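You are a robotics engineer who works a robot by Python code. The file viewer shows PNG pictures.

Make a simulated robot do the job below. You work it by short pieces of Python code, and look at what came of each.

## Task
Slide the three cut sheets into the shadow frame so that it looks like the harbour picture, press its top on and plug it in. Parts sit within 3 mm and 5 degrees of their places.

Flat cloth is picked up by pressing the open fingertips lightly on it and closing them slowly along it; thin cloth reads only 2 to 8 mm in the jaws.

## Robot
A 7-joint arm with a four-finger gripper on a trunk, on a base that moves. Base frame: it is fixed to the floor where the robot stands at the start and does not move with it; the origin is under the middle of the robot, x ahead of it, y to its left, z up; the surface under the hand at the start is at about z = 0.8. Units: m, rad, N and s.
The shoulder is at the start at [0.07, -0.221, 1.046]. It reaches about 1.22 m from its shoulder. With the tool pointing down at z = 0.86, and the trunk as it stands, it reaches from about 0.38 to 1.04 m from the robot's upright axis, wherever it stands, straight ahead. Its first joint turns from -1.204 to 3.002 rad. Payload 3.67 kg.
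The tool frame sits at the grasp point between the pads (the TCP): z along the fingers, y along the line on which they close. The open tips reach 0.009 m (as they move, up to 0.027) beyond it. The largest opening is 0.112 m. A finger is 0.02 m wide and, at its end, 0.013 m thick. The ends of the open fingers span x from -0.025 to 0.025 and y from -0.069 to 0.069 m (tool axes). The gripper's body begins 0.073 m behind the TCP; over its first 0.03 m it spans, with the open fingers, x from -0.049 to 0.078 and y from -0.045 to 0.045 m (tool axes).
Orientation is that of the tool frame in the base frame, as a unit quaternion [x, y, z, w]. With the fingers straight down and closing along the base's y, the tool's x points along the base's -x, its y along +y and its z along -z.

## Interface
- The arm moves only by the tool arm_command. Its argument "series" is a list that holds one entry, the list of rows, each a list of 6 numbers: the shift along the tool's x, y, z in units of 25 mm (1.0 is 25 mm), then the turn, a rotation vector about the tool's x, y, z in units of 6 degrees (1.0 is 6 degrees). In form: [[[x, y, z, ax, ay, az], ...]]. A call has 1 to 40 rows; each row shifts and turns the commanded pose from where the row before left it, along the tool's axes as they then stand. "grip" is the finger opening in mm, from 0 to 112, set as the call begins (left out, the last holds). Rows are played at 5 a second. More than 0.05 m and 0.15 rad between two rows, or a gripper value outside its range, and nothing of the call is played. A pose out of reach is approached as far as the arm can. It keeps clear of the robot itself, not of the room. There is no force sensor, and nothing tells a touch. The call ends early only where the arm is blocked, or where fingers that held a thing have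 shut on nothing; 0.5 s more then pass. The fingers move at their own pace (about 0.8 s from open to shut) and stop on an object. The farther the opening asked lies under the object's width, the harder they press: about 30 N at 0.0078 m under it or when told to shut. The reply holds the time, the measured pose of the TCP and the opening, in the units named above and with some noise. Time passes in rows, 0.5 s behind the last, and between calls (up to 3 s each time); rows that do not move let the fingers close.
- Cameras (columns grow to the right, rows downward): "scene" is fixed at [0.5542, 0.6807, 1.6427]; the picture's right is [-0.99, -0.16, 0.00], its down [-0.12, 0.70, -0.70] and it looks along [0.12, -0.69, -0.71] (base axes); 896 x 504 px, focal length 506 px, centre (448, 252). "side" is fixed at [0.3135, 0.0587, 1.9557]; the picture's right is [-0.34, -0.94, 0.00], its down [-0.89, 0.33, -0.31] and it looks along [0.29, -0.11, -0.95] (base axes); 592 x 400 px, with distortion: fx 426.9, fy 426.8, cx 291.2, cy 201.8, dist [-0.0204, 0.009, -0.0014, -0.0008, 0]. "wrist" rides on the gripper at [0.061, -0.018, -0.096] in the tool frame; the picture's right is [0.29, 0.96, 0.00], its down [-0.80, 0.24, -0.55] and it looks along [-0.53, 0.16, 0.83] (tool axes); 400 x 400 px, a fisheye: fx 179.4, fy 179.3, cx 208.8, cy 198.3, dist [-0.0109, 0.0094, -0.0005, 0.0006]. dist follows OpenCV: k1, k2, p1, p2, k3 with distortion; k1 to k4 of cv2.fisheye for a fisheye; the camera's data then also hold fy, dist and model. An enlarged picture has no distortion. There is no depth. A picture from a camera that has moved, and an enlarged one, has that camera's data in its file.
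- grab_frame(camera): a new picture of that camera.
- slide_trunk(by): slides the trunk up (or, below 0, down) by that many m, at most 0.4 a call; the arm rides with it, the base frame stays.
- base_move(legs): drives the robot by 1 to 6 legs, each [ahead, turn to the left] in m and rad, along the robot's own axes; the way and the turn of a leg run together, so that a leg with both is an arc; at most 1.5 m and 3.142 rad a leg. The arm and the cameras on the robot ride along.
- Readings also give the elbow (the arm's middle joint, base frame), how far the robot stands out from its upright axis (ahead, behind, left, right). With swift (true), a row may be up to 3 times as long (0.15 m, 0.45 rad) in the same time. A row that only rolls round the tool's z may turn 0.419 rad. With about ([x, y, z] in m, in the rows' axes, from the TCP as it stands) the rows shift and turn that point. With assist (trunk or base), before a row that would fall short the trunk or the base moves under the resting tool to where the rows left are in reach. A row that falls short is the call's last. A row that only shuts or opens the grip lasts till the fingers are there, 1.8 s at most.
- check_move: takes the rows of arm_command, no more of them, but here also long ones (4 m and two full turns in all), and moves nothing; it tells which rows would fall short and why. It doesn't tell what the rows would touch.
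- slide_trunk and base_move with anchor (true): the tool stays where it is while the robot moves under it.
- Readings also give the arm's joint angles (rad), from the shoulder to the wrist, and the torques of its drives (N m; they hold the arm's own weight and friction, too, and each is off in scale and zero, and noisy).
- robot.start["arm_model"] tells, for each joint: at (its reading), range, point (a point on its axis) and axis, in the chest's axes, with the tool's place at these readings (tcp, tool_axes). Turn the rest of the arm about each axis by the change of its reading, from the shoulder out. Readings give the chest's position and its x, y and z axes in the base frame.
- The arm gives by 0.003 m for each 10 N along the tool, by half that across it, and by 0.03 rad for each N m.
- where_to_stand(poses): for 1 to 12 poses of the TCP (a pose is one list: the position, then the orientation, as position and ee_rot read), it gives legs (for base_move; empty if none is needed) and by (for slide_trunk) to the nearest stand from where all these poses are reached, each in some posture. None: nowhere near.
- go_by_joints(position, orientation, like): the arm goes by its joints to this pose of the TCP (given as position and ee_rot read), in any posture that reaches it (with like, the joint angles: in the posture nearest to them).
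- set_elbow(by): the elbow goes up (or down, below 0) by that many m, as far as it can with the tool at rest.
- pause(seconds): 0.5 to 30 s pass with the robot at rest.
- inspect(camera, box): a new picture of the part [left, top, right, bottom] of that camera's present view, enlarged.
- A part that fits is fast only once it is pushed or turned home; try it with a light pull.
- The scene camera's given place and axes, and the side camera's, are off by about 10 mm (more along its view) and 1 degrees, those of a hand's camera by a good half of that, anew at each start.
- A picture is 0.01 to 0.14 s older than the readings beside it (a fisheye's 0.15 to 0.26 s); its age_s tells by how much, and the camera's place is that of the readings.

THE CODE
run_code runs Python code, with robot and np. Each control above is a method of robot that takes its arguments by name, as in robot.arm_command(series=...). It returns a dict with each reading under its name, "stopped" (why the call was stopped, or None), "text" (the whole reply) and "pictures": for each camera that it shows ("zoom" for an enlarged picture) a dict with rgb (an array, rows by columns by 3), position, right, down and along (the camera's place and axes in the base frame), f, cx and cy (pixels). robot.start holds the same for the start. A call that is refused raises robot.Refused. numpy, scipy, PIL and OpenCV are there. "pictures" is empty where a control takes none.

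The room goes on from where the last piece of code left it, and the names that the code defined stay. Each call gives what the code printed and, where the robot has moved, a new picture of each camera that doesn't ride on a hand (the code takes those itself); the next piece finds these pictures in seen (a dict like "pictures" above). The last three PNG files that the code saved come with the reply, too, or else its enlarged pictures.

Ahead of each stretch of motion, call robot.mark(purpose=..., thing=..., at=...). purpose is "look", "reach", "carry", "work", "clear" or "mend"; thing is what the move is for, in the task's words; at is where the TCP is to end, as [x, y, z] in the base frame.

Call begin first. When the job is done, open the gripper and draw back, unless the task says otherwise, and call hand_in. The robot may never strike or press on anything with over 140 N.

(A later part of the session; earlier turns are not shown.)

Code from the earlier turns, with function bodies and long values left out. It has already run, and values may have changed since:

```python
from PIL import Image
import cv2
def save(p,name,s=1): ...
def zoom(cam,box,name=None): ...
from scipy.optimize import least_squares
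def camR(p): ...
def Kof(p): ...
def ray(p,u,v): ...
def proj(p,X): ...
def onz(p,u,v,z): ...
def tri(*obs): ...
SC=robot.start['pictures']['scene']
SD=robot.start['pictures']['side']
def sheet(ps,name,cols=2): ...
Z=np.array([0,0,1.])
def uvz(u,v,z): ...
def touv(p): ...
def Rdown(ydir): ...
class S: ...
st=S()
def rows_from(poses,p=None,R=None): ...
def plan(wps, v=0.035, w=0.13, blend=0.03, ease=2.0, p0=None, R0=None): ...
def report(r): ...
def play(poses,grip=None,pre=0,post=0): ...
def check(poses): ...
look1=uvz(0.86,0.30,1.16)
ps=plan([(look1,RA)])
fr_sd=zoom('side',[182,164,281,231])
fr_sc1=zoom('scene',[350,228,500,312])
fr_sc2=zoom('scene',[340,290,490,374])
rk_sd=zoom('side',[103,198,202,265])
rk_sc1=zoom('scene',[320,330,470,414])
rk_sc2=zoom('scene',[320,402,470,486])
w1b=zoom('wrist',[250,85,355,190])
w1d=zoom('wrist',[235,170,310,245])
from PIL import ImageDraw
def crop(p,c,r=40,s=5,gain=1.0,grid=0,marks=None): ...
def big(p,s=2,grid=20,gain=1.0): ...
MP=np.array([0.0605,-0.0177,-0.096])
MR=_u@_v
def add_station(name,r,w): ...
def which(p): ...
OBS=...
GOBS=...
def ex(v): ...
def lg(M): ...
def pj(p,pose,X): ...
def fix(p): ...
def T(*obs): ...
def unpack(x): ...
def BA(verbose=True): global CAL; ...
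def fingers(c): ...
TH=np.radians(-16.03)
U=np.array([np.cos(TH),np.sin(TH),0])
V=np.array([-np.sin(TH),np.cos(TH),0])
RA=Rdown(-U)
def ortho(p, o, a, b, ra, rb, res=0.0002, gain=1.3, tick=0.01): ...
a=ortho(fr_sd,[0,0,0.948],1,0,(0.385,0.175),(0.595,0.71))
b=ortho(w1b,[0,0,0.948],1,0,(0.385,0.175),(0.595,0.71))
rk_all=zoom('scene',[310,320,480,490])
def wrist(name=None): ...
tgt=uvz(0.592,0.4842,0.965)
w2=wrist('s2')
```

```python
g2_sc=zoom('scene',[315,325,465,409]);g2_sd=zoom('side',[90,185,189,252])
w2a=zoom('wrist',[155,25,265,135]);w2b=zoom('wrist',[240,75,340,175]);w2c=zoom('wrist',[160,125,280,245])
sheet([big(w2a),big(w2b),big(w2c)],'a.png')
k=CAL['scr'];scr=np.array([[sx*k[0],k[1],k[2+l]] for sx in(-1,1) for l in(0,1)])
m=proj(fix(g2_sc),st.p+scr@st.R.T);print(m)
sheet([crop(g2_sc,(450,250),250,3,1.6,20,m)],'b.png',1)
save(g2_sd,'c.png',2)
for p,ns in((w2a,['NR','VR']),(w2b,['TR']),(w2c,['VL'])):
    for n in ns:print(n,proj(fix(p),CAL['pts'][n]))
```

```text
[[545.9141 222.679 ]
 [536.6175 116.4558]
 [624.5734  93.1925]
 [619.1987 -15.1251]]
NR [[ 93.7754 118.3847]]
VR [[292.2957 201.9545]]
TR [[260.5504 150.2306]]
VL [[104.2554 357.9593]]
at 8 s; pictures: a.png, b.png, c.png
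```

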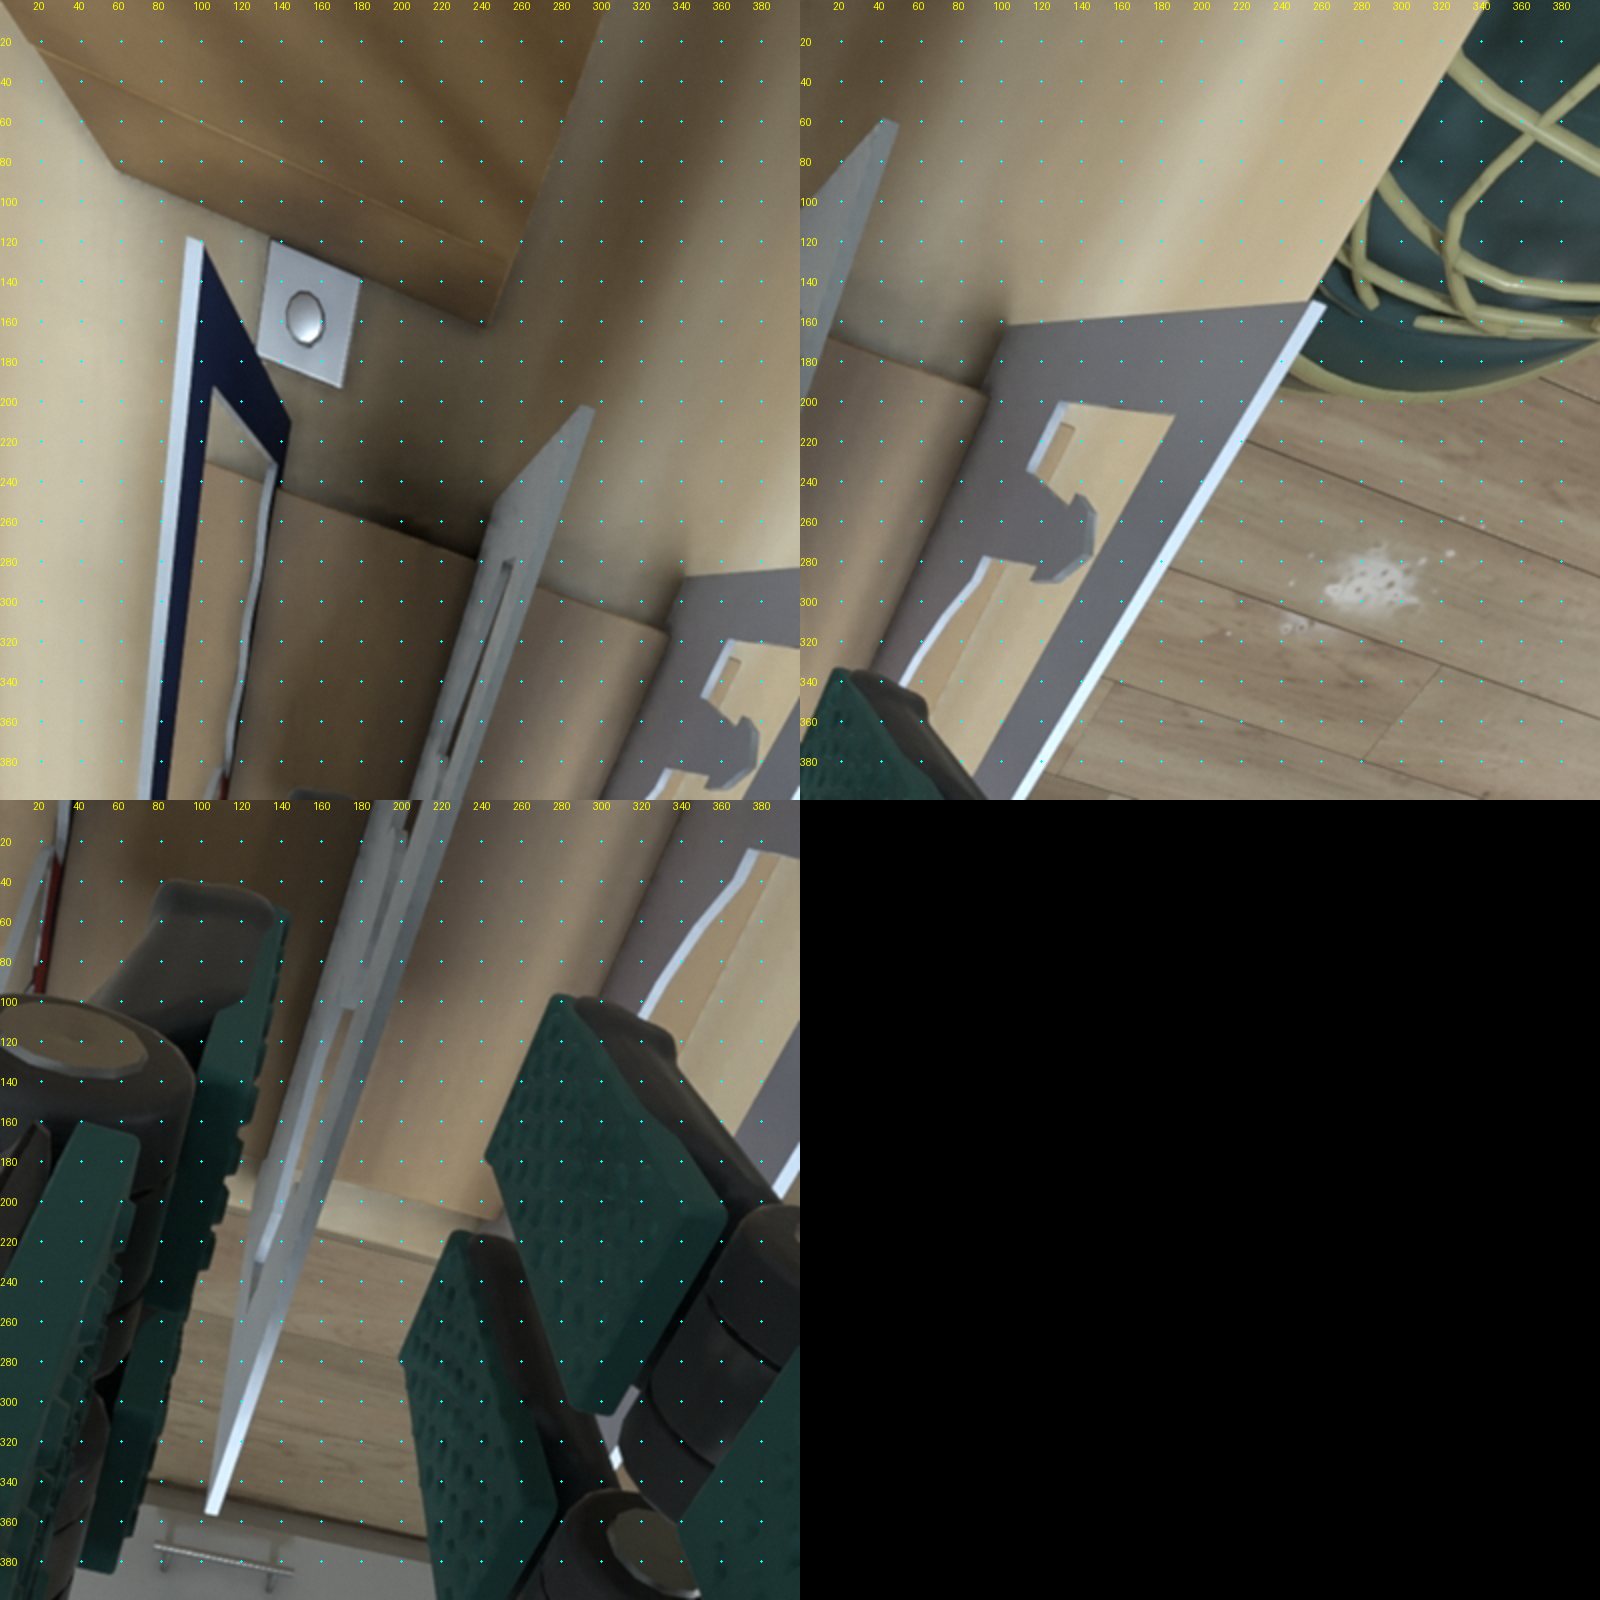

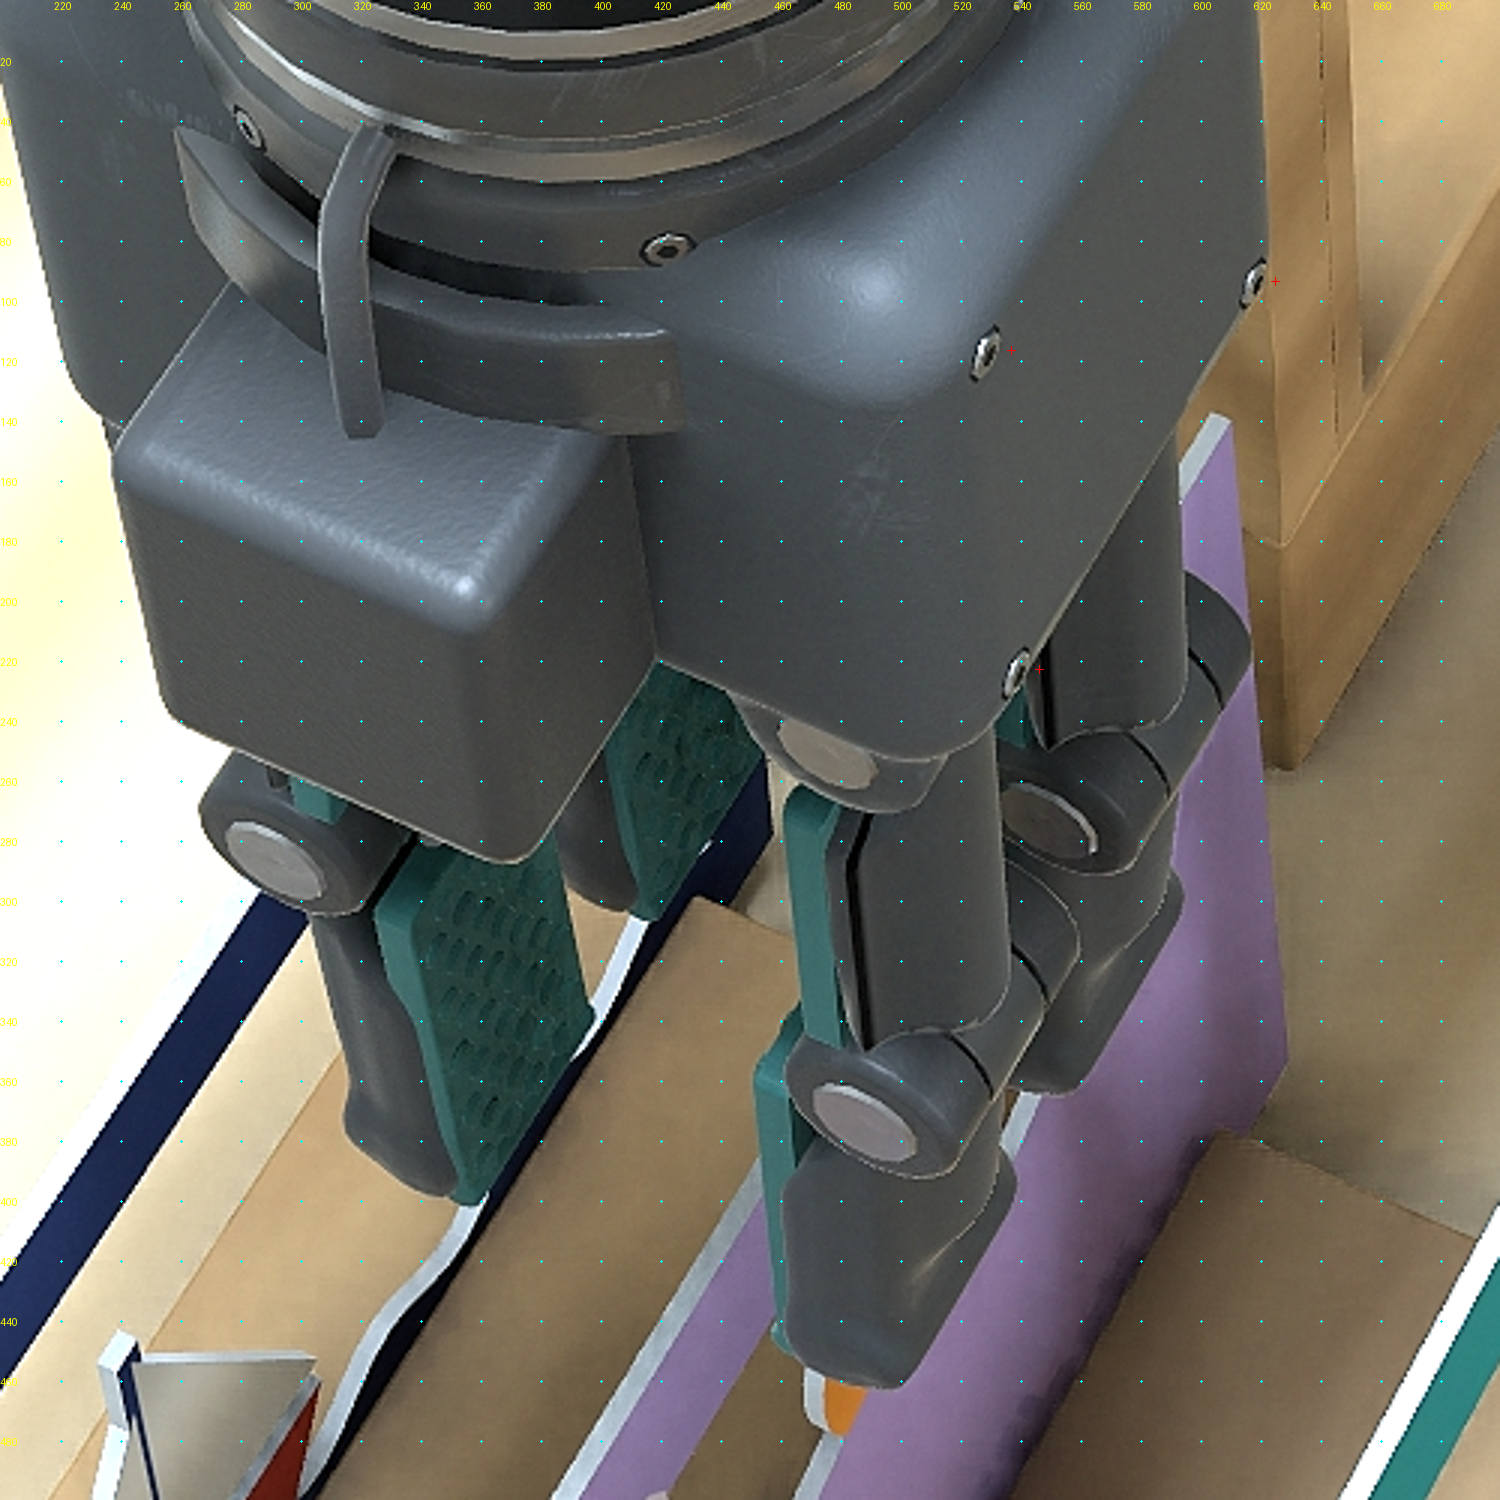

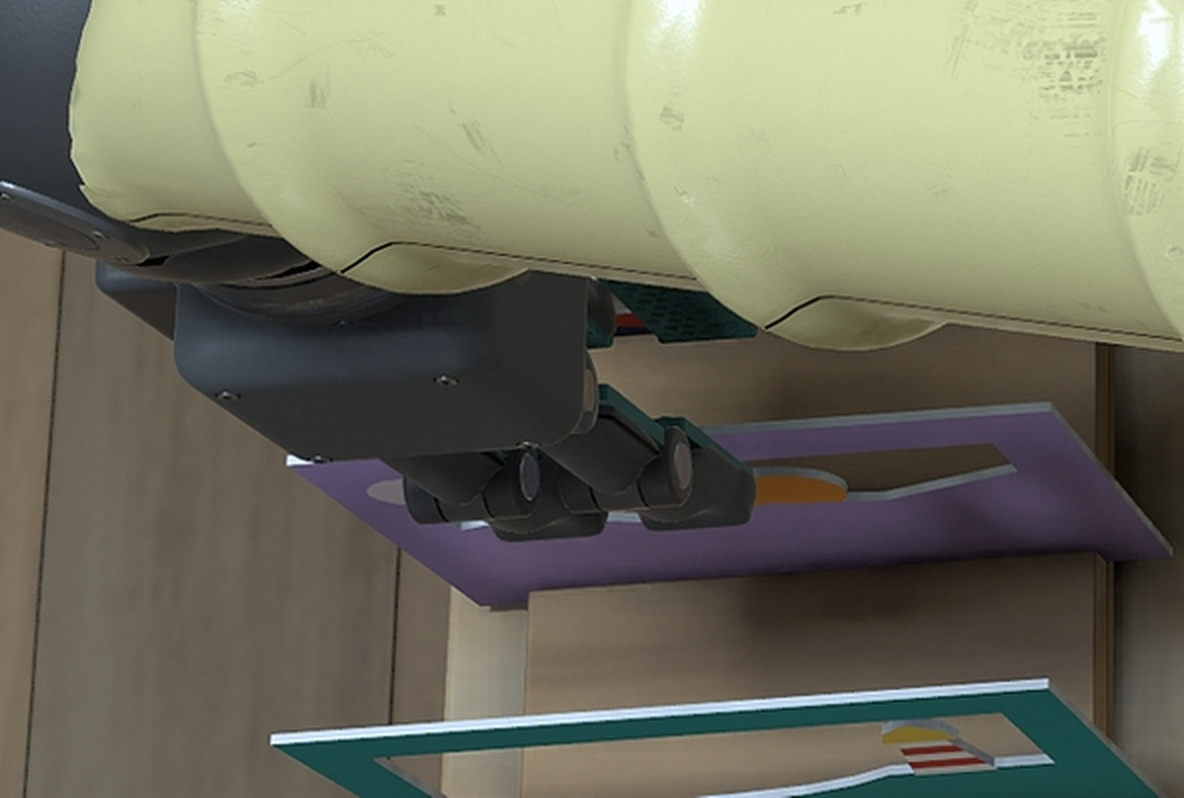

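```python
OBS['NR'].append((w2a,97,118.5));OBS['VR'].append((w2a,293,202.5));OBS['TR'].append((w2b,259.5,150.5));OBS['VL'].append((w2c,105,356.5))
OBS['FLb']=[(fr_sc2,480,464),(fr_sd,112,367),(w2a,244,164)]
GOBS+=[(g2_sc,'s2',-1,1,0,538.5,224),(g2_sc,'s2',1,1,0,618,94.3),(g2_sc,'s2',-1,1,1,528.7,117.5),(g2_sd,'s2',-1,1,1,113.5,197.7),(g2_sd,'s2',1,1,1,222.3,189.7),(g2_sd,'s2',-1,1,0,158.5,229.5),(g2_sd,'s2',1,1,0,263,222.5)]
BA()
hp,hR=CAL['hand']['s2'];print('hand',touv(hp),touv(hp-st.p)*1000,np.degrees(touv(lg(hR@st.R.T))))
hp1,hR1=CAL['hand']['s1'];print('hand1',touv(hp1-look1)*1000,np.degrees(touv(lg(hR1@ps[-1][1].T))))
X,e=tri((fix(g2_sc),416,307),(fix(w2c),129,137));print(hR.T@(X-hp),e)
for (a,b),x in(((356,402),-.0253),((398,338),-.005),((416,307),.005)):
    o,d=ray(fix(g2_sc),a,b);o=hR.T@(o-hp);d=hR.T@d;print(o+d*(x-o[0])/d[0])
for (a,b),x in(((276,95),.0253),((241,178),.005),((225,214),-.005),((198,279),-.0253),((146,55),.0253)):
    o,d=ray(fix(w2c),a,b);o=hR.T@(o-hp);d=hR.T@d;print(o+d*(x-o[0])/d[0])
print('navy bottom right front',T((w2a,145,210),(rk_sc1,428,250),(rk_sd,508,80)))
print('purple bottom right front',T((g2_sc,628.5,352),(g2_sd,585.5,276.5)))
```

```text
PL [0.6977 0.3592 0.9475] [-0.5 -0.1 -0.2  0.3 -0.5  0.4 -0.5  0.2  0.6 -0.8  0.7 -0.8]
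PR [0.6978 0.1984 0.9473] [-0.3 -0.5  0.1 -0.3  0.9  0.5]
NL [0.6481 0.5642 0.9201] [-0.6  0.2  0.3 -0.4 -0.7  0.2]
NR [0.6482 0.4042 0.9202] [ 0.1 -0.5  0.5  0.2  0.6 -0.5 -0.5  0.4]
VL [0.5931 0.5639 0.9202] [ 0.   0.1  0.3  0.1 -0.3  0.3 -0.3 -0.3]
VR [0.5933 0.4042 0.9202] [ 0.1 -0.4  0.2  0.1  0.   0.1]
TL [0.533  0.5639 0.9201] [ 0.2  0.3 -0.2 -0. ]
TR [0.5331 0.4041 0.9201] [ 0.3 -0.2 -0.  -0.1  0.1  0.3]
scrL [ 0.5507 -0.105   0.8038] [ 0.3 -0.2 -0.4 -0.9  0.5  0.3 -0.3 -0.  -0.3  0.   0.2  1.2]
scrR [ 0.5504 -0.3193  0.8041] [-0.1 -0.1  0.3  0.1 -0.3 -0.2]
O [ 0.733  -0.3624  0.8294] [-0.2 -0.4  0.2  0.1  0.  -0.4]
knob [ 0.9264 -0.3108  0.8427] [-0.5 -0.2  0.2  1.1 -0.3  0.5]
lidNL [ 0.873  -0.2153  0.8209] [-0.   0.5  1.1  0.   0.6  1.1]
red [ 0.5608 -0.3874  0.8174] [ 0.4 -0.5  0.2  0.3  0.7  0.1]
FRb [0.606  0.1863 0.7991] [-0.3  1.4 -0.7 -0.6 -0.3 -0.8]
FLb [0.6067 0.3711 0.7999] [ 0.9  0.6 -1.1 -0.3 -1.  -1.4]
[-0.  0.][-0.3 -0.3][-0.9  0. ][0.3 0.4][-0.1  0.1][-0.  -0.1][1.  0.1][ 0.4 -0.4][ 0.1 -0.4][ 0.3 -0.1][-0.1 -0.8][-0.1  0.2][-0.3  0.1][-1.1 -0.2][-0.3  0.3][-0.2  0.5][-0.3  0.4][1.1 0.3][ 0.6 -0.5]
 [-0.3 -0.1 -0.1  0.3  0.1  0.1  0.  -0.5  0.8  0.2 -0.4  0.4 -0.2  0.2 -0.  -0.2  0.1  0.2  0.   0.4  0.2 -0.2  0.2  0.3 -0.2 -0.2 -0.   0.   0.2 -0. ]

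cost 30.74926207127235 
cams [[ 0.0097 -0.0002 -0.0038  0.0124  0.0144 -0.0041]
 [-0.0048  0.0057 -0.0028 -0.0056 -0.0018 -0.0032]
 [-0.0073 -0.0014  0.0111  0.0025 -0.0041  0.0054]] 
sd [[0.0014 0.0008 0.0013 0.0011 0.0015 0.001 ]
 [0.0014 0.0014 0.0012 0.0013 0.0016 0.0012]
 [0.0003 0.0003 0.0004 0.0019 0.0017 0.0015]] 
scr [ 0.019   0.0407 -0.0872 -0.1293] [ 0.0567  0.0252  0.0049  0.0266  0.0692 -0.0404] 
st [[-0.0001 -0.0007  0.     -0.0001 -0.0022  0.0005]
 [-0.0003  0.0002 -0.0004 -0.0013  0.0022 -0.0026]
 [-0.0003 -0.0003  0.0003  0.0003 -0.0014  0.0011]] 
sd PL [0.0004 0.0004 0.0006]
hand [0.5935 0.486  0.9653] [1.4522 1.7584 0.2558] [-0.0844 -0.0041  0.1881]
hand1 [0.6368 0.741  1.051 ] [-0.4192  0.1189  0.0264]
[ 0.0061 -0.014   0.0285] [0.0013, 0.0013]
[-0.0253 -0.0146  0.0264]
[-0.005  -0.0142  0.0267]
[ 0.005  -0.0147  0.0272]
[0.0253 0.0143 0.0267]
[0.005  0.0144 0.027 ]
[-0.005   0.0142  0.0269]
[-0.0253  0.0142  0.0267]
[ 0.0253 -0.014   0.027 ]
navy bottom right front (array([0.6499, 0.4042, 0.804 ]), [0.0007, 0.0001, 0.0007])
purple bottom right front (array([0.5902, 0.4042, 0.8057]), [0.0002, 0.0002])
at 8 s; pictures: none, as the robot has not moved
```

```python
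st.p,st.R=hp.copy(),hR.copy()
tgt=uvz(0.5912,0.4840,0.9342)
robot.mark(purpose='reach',thing='purple cut sheet',at=tgt.tolist())
play(plan([(tgt,RA)],v=0.015,ease=1))
play([],grip=0,post=1)
w3=wrist()
g3_sc=zoom('scene',[315,335,465,419]);g3_sd=zoom('side',[90,185,189,252]);g3_sc2=zoom('scene',[320,402,470,486])
w3a=zoom('wrist',[155,15,275,135]);w3b=zoom('wrist',[250,65,360,175]);w3c=zoom('wrist',[160,140,280,260])
sheet([big(w3a),big(w3b),big(w3c),big(w3)],'a.png');sheet([g3_sc,g3_sd,g3_sc2],'b.png',1)
```

```text
t 8.7 stop None uvz [0.5891 0.4827 0.9333] err mm [-2.0997 -1.255  -0.9   ] rot err deg(uvz) [-0.1831  0.1379 -0.2302] gap 0.028
  q [2.307, -0.272, 0.808, 1.351, -0.487, -1.066, -0.281] tau [44.46, 18.98, 7.42, -16.98, -0.35, -0.02, -0.11]
t 9.2 stop None uvz [0.5893 0.4829 0.9331] err mm [-1.9351 -1.1037 -1.1   ] rot err deg(uvz) [-0.1831  0.1379 -0.2302] gap 0.0018
  q [2.307, -0.272, 0.808, 1.351, -0.487, -1.066, -0.283] tau [44.41, 20.54, 7.78, -16.66, -0.3, -0.15, 0.08]
  cam-derived err mm [-0.2461  1.1644 -2.28  ] rot [-0.1124  0.1251 -0.2806]
at 9 s; pictures: scene, side, a.png, b.png
```

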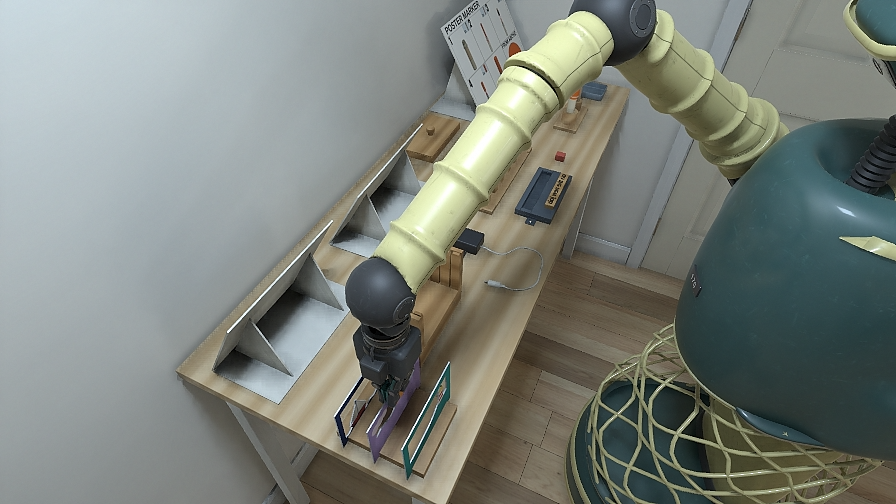

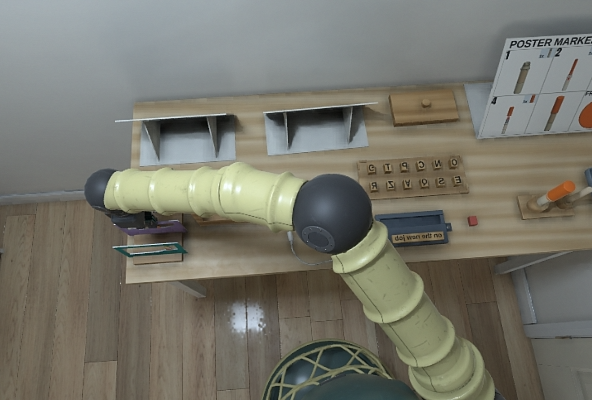

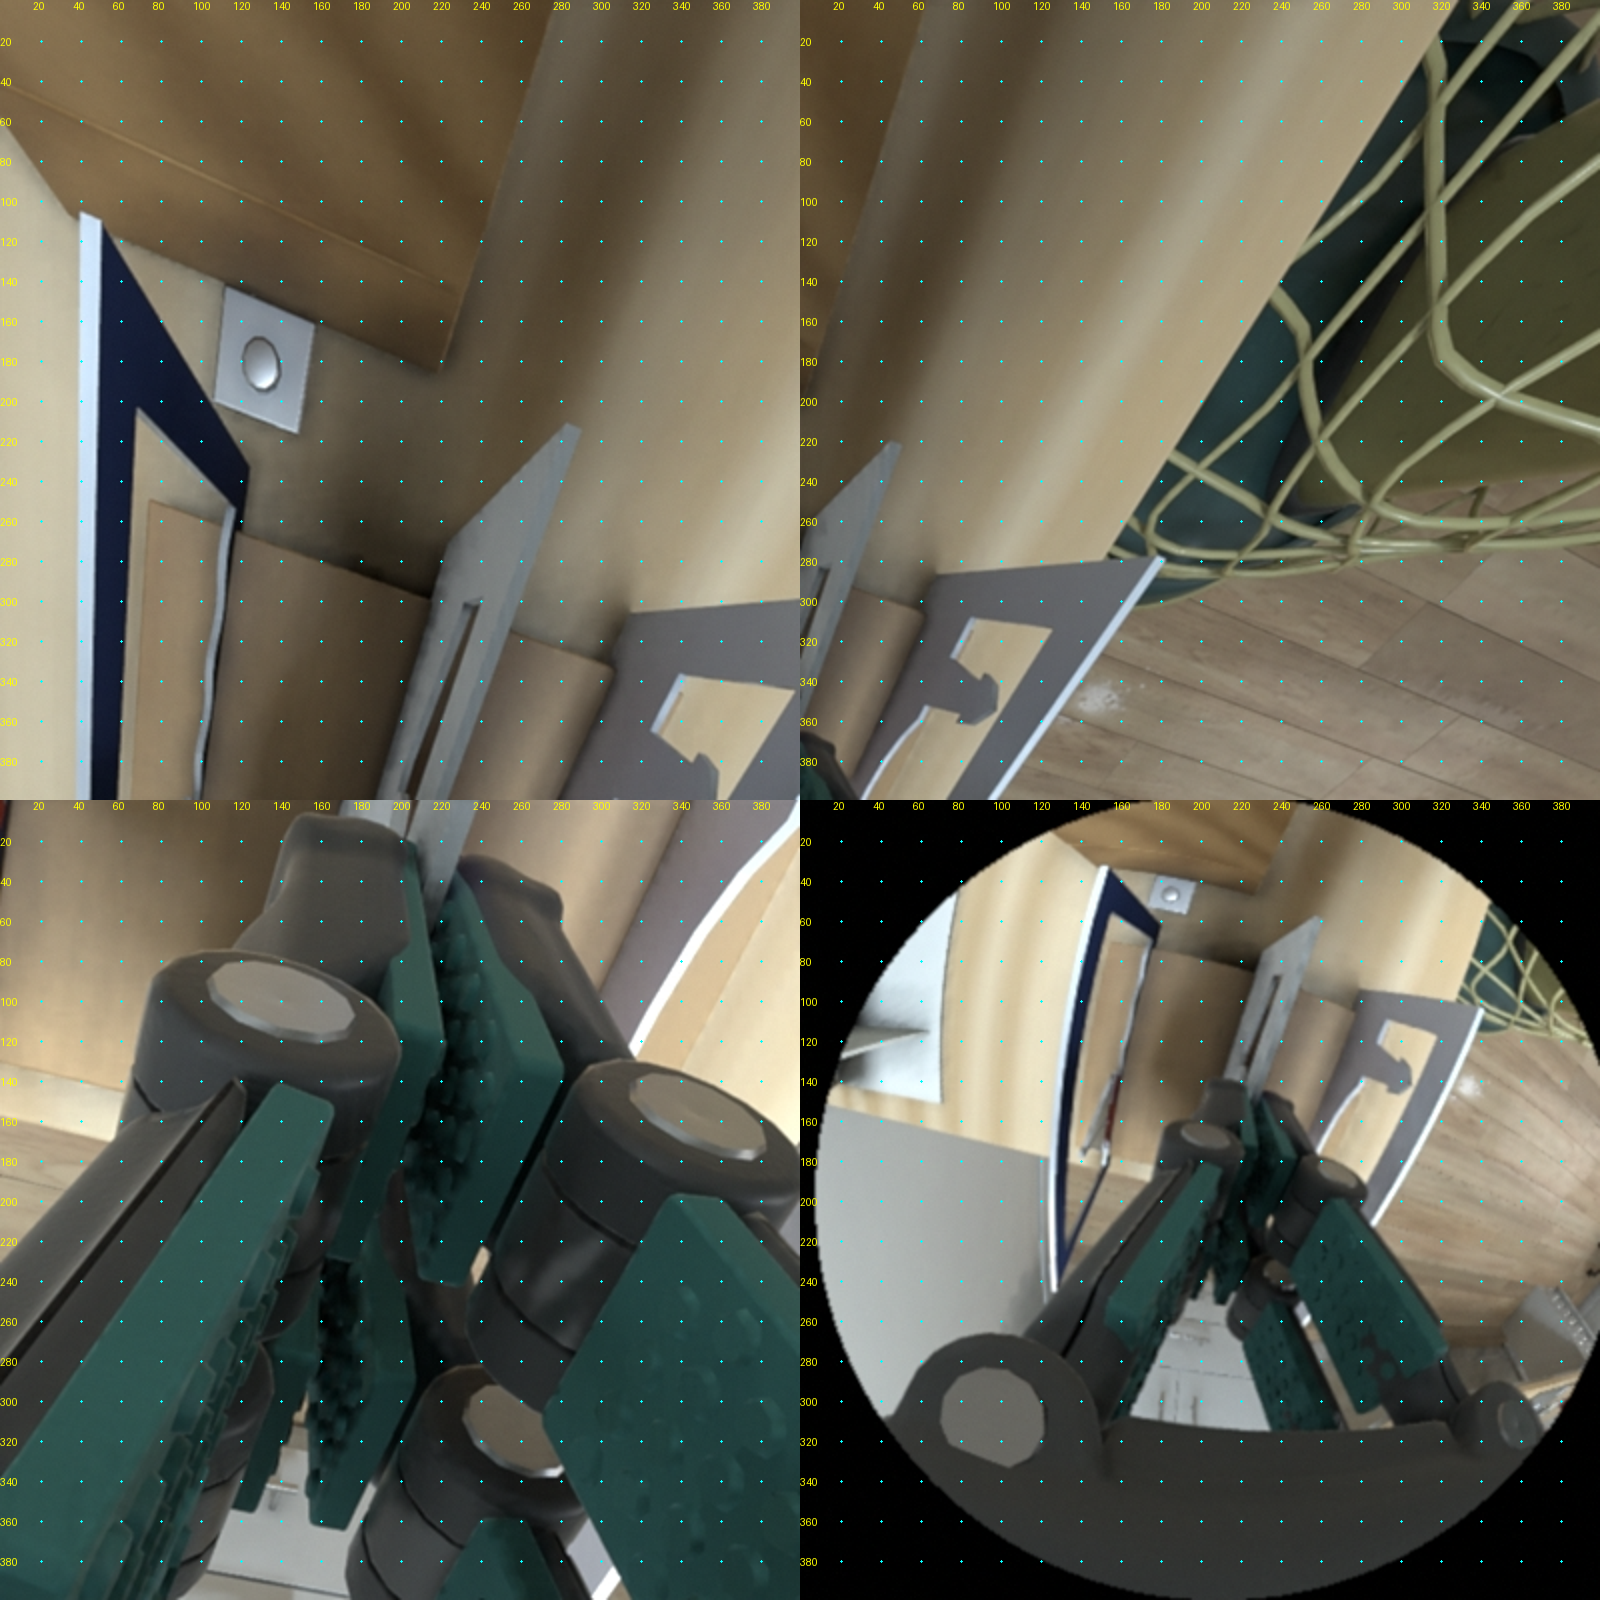

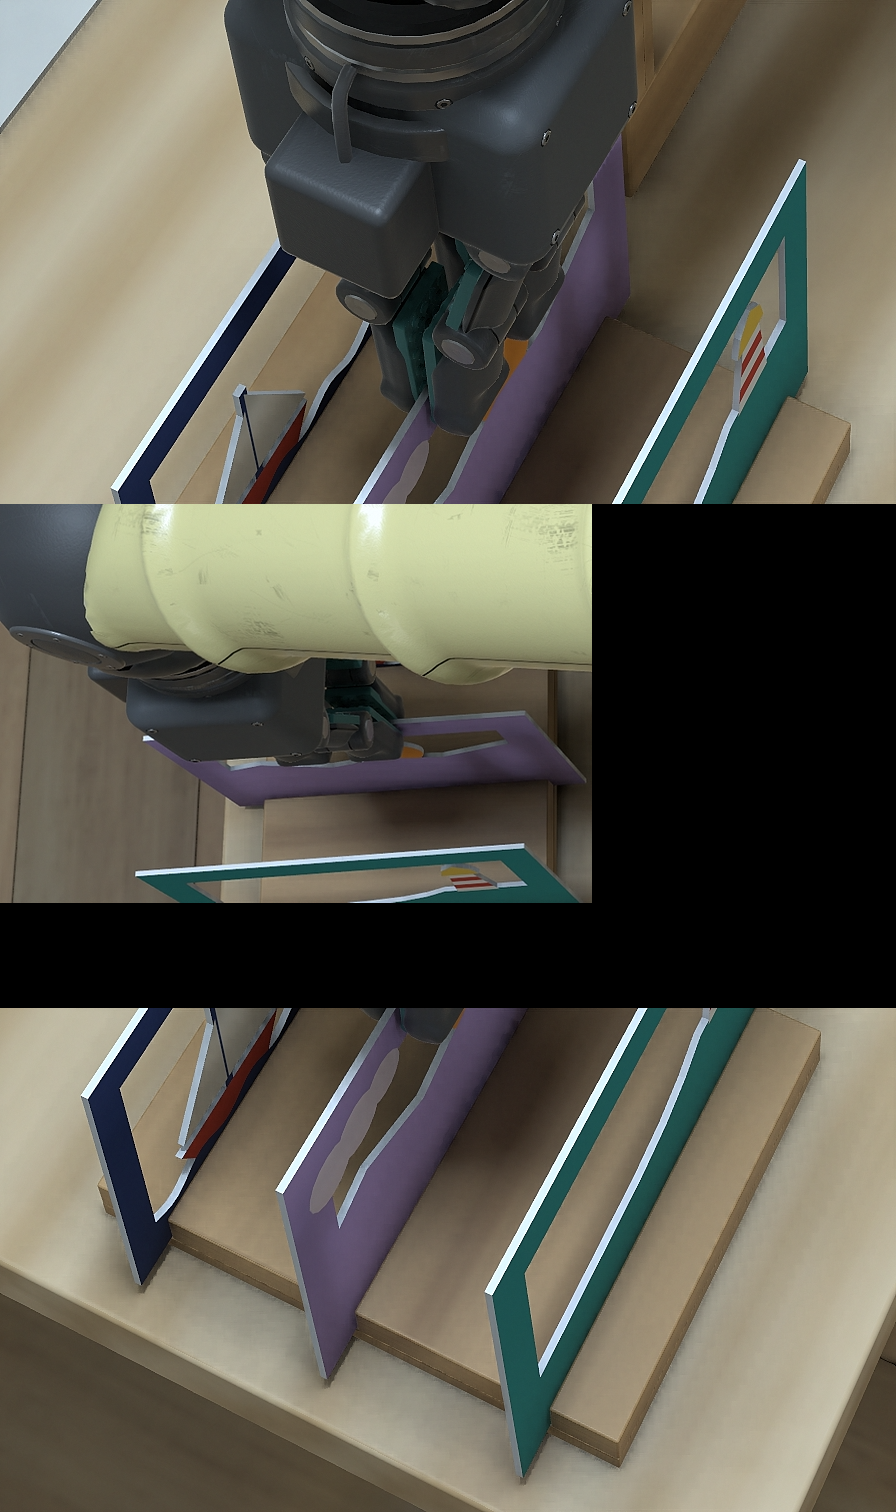

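```python
def handpose(sobs,wobs=(),verbose=True):
    k=CAL['scr'];so=[(fix(p),np.array([sx*k[0],k[1],k[2+l]]),np.array([a,b])) for p,sx,l,a,b in sobs]
    def res(x):
        p=st.p+x[:3];R=ex(x[3:])@st.R;r=[(p-st.mp)/.001,lg(R@st.mR.T)/.002,(p-st.cp)/.001,lg(R@st.cR.T)/.002]
        for q,X,m in so: r.append((proj(q,p+R@X)[0]-m)/.7)
        for q,X,a,b in wobs: r.append(pj(q,(p+R@CAL['mount'][0],R@CAL['mount'][1]),CAL['pts'][X] if isinstance(X,str) else X)-[a,b])
        return np.concatenate(r)
    s=least_squares(res,np.zeros(6),x_scale=.01);p=st.p+s.x[:3];R=ex(s.x[3:])@st.R
    if verbose: print('hand',touv(p),'off mm',touv(s.x[:3])*1000,'deg',np.degrees(touv(s.x[3:])),'res',np.round(s.fun[12:],1))
    return p,R
hp,hR=handpose([(g3_sc,-1,0,555.5,237.5),(g3_sc,-1,1,546,137.5),(g3_sc,1,0,632.5,109),(g3_sd,-1,1,151.5,227.5),(g3_sd,1,1,258,220)],[(w3a,'NR',45,107),(w3b,'TR',180,278.5),(w3a,'FLb',218,186)])
print('VR',T((w3a,286,212),(g3_sd,526,209)),'VL',T((g3_sc2,280,182),(g3_sd,143,235)))
print('bottom L',T((g3_sc2,329,373),(g3_sd,242,302.5)))
SLOT={'purple':0.6708,'teal':0.6478,'navy':0.6248};FV=0.2788
tgt=uvz(SLOT['purple'],FV,0.9342+0.153)
robot.mark(purpose='carry',thing='purple cut sheet',at=tgt.tolist())
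p0=st.p.copy()
play(plan([(p0+0.02*Z,RA,0.02),(p0+0.175*Z,RA),(tgt+0.022*Z,RA),(tgt,RA,0.02)],blend=0.03))
w4=wrist();save(w4,'a.png',2)
```

```text
hand [0.5909 0.4845 0.9331] off mm [-0.3462  0.4727 -1.0933] deg [-0.0096  0.2587 -0.2037] res [ 0.3  0.3  0.5  0.7 -0.4  1.4  0.9 -0.6 -1.  -0.   0.6  1.6 -0.9  0.4  0.3 -1.2]
VR (array([0.591 , 0.4042, 0.9184]), [0.0002, 0.0002]) VL (array([0.5911, 0.564 , 0.921 ]), [0.0002, 0.0002])
bottom L (array([0.5902, 0.564 , 0.803 ]), [0.0002, 0.0002])
t 10.4 stop stopped in row 5: the held thing left the tool; the commanded pose is now the measured one uvz [0.5896 0.4817 1.0318] err mm [-81.2037 202.943  -55.4   ] rot err deg(uvz) [ 0.      0.     -0.2302] gap 0.0001
  q [2.393, -0.244, 0.853, 1.29, -0.44, -1.203, -0.316] tau [42.36, 20.83, 7.04, -17.86, -0.27, -0.05, -0.08]
  cam-derived err mm [-80.7122 205.4238 -55.4917] rot [-0.0137  0.0742 -0.3531]
at 10 s; pictures: scene, side, a.png
```

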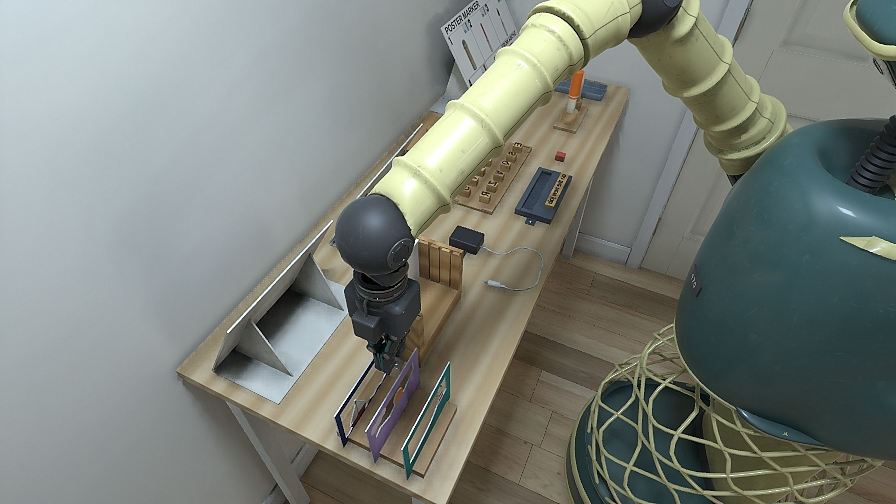

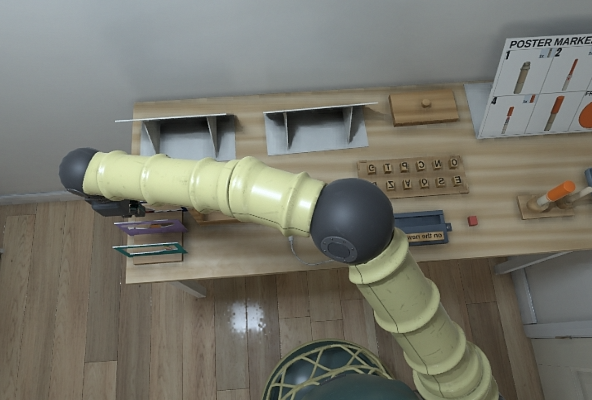

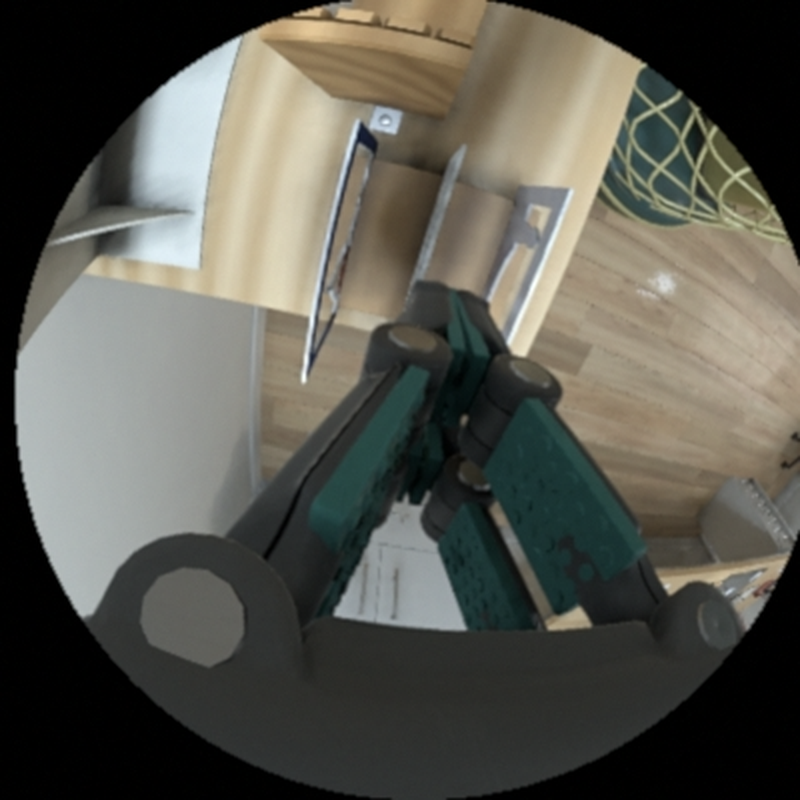

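```python
print(st.r['text'])
st.p=(st.mp+st.cp)/2;st.R=st.cR.copy()
a=zoom('scene',[320,402,470,486]);b=zoom('scene',[320,330,470,414]);c=zoom('side',[103,198,202,265])
g4_sc=zoom('scene',[310,290,470,380]);g4_sd=zoom('side',[75,180,174,247])
def diff(a,b):
    A=a['rgb'].astype(float);B=b['rgb'].astype(float);return np.clip(128+2*(A/A.mean()-B/B.mean())*100,0,255)
sheet([a,diff(a,rk_sc2),b,diff(b,rk_sc1),c,diff(c,rk_sd)],'a.png')
sheet([g4_sc,g4_sd],'b.png',1)
sheet([crop(g3_sc,(450,370),110,4,1.8),crop(g3_sd,(370,230),110,4,1.8)],'c.png')
```

```text
time_s: 10.4
position: [0.6997, 0.3002, 1.0318]
ee_rot: [-0.6, 0.8, 0.0, 0.0]
finger_gap: 0.0001
joint angles: [2.393, -0.244, 0.853, 1.29, -0.44, -1.203, -0.316]
joint torques: [42.36, 20.83, 7.04, -17.86, -0.27, -0.05, -0.08]
elbow: [0.4285, -0.0714, 1.3934]
joints allow a turn about the tool's z of: [0.175, -2.967]
trunk travel left (down, up): [-0.495, 0.345]
robot x, y, heading: [-0.0024, -0.0029, -0.0]
stands out: [0.762, 0.28, 0.365, 0.303]
chest position: [-0.0003, 0.0001, 1.0468]
chest axes: [[1.0, 0.0, 0.0004], [0.0, 1.0, 0.0002], [-0.0004, -0.0002, 1.0]]
stopped in row 5: the held thing left the tool; the commanded pose is now the measured one
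at 10 s; pictures: a.png, b.png, c.png
```

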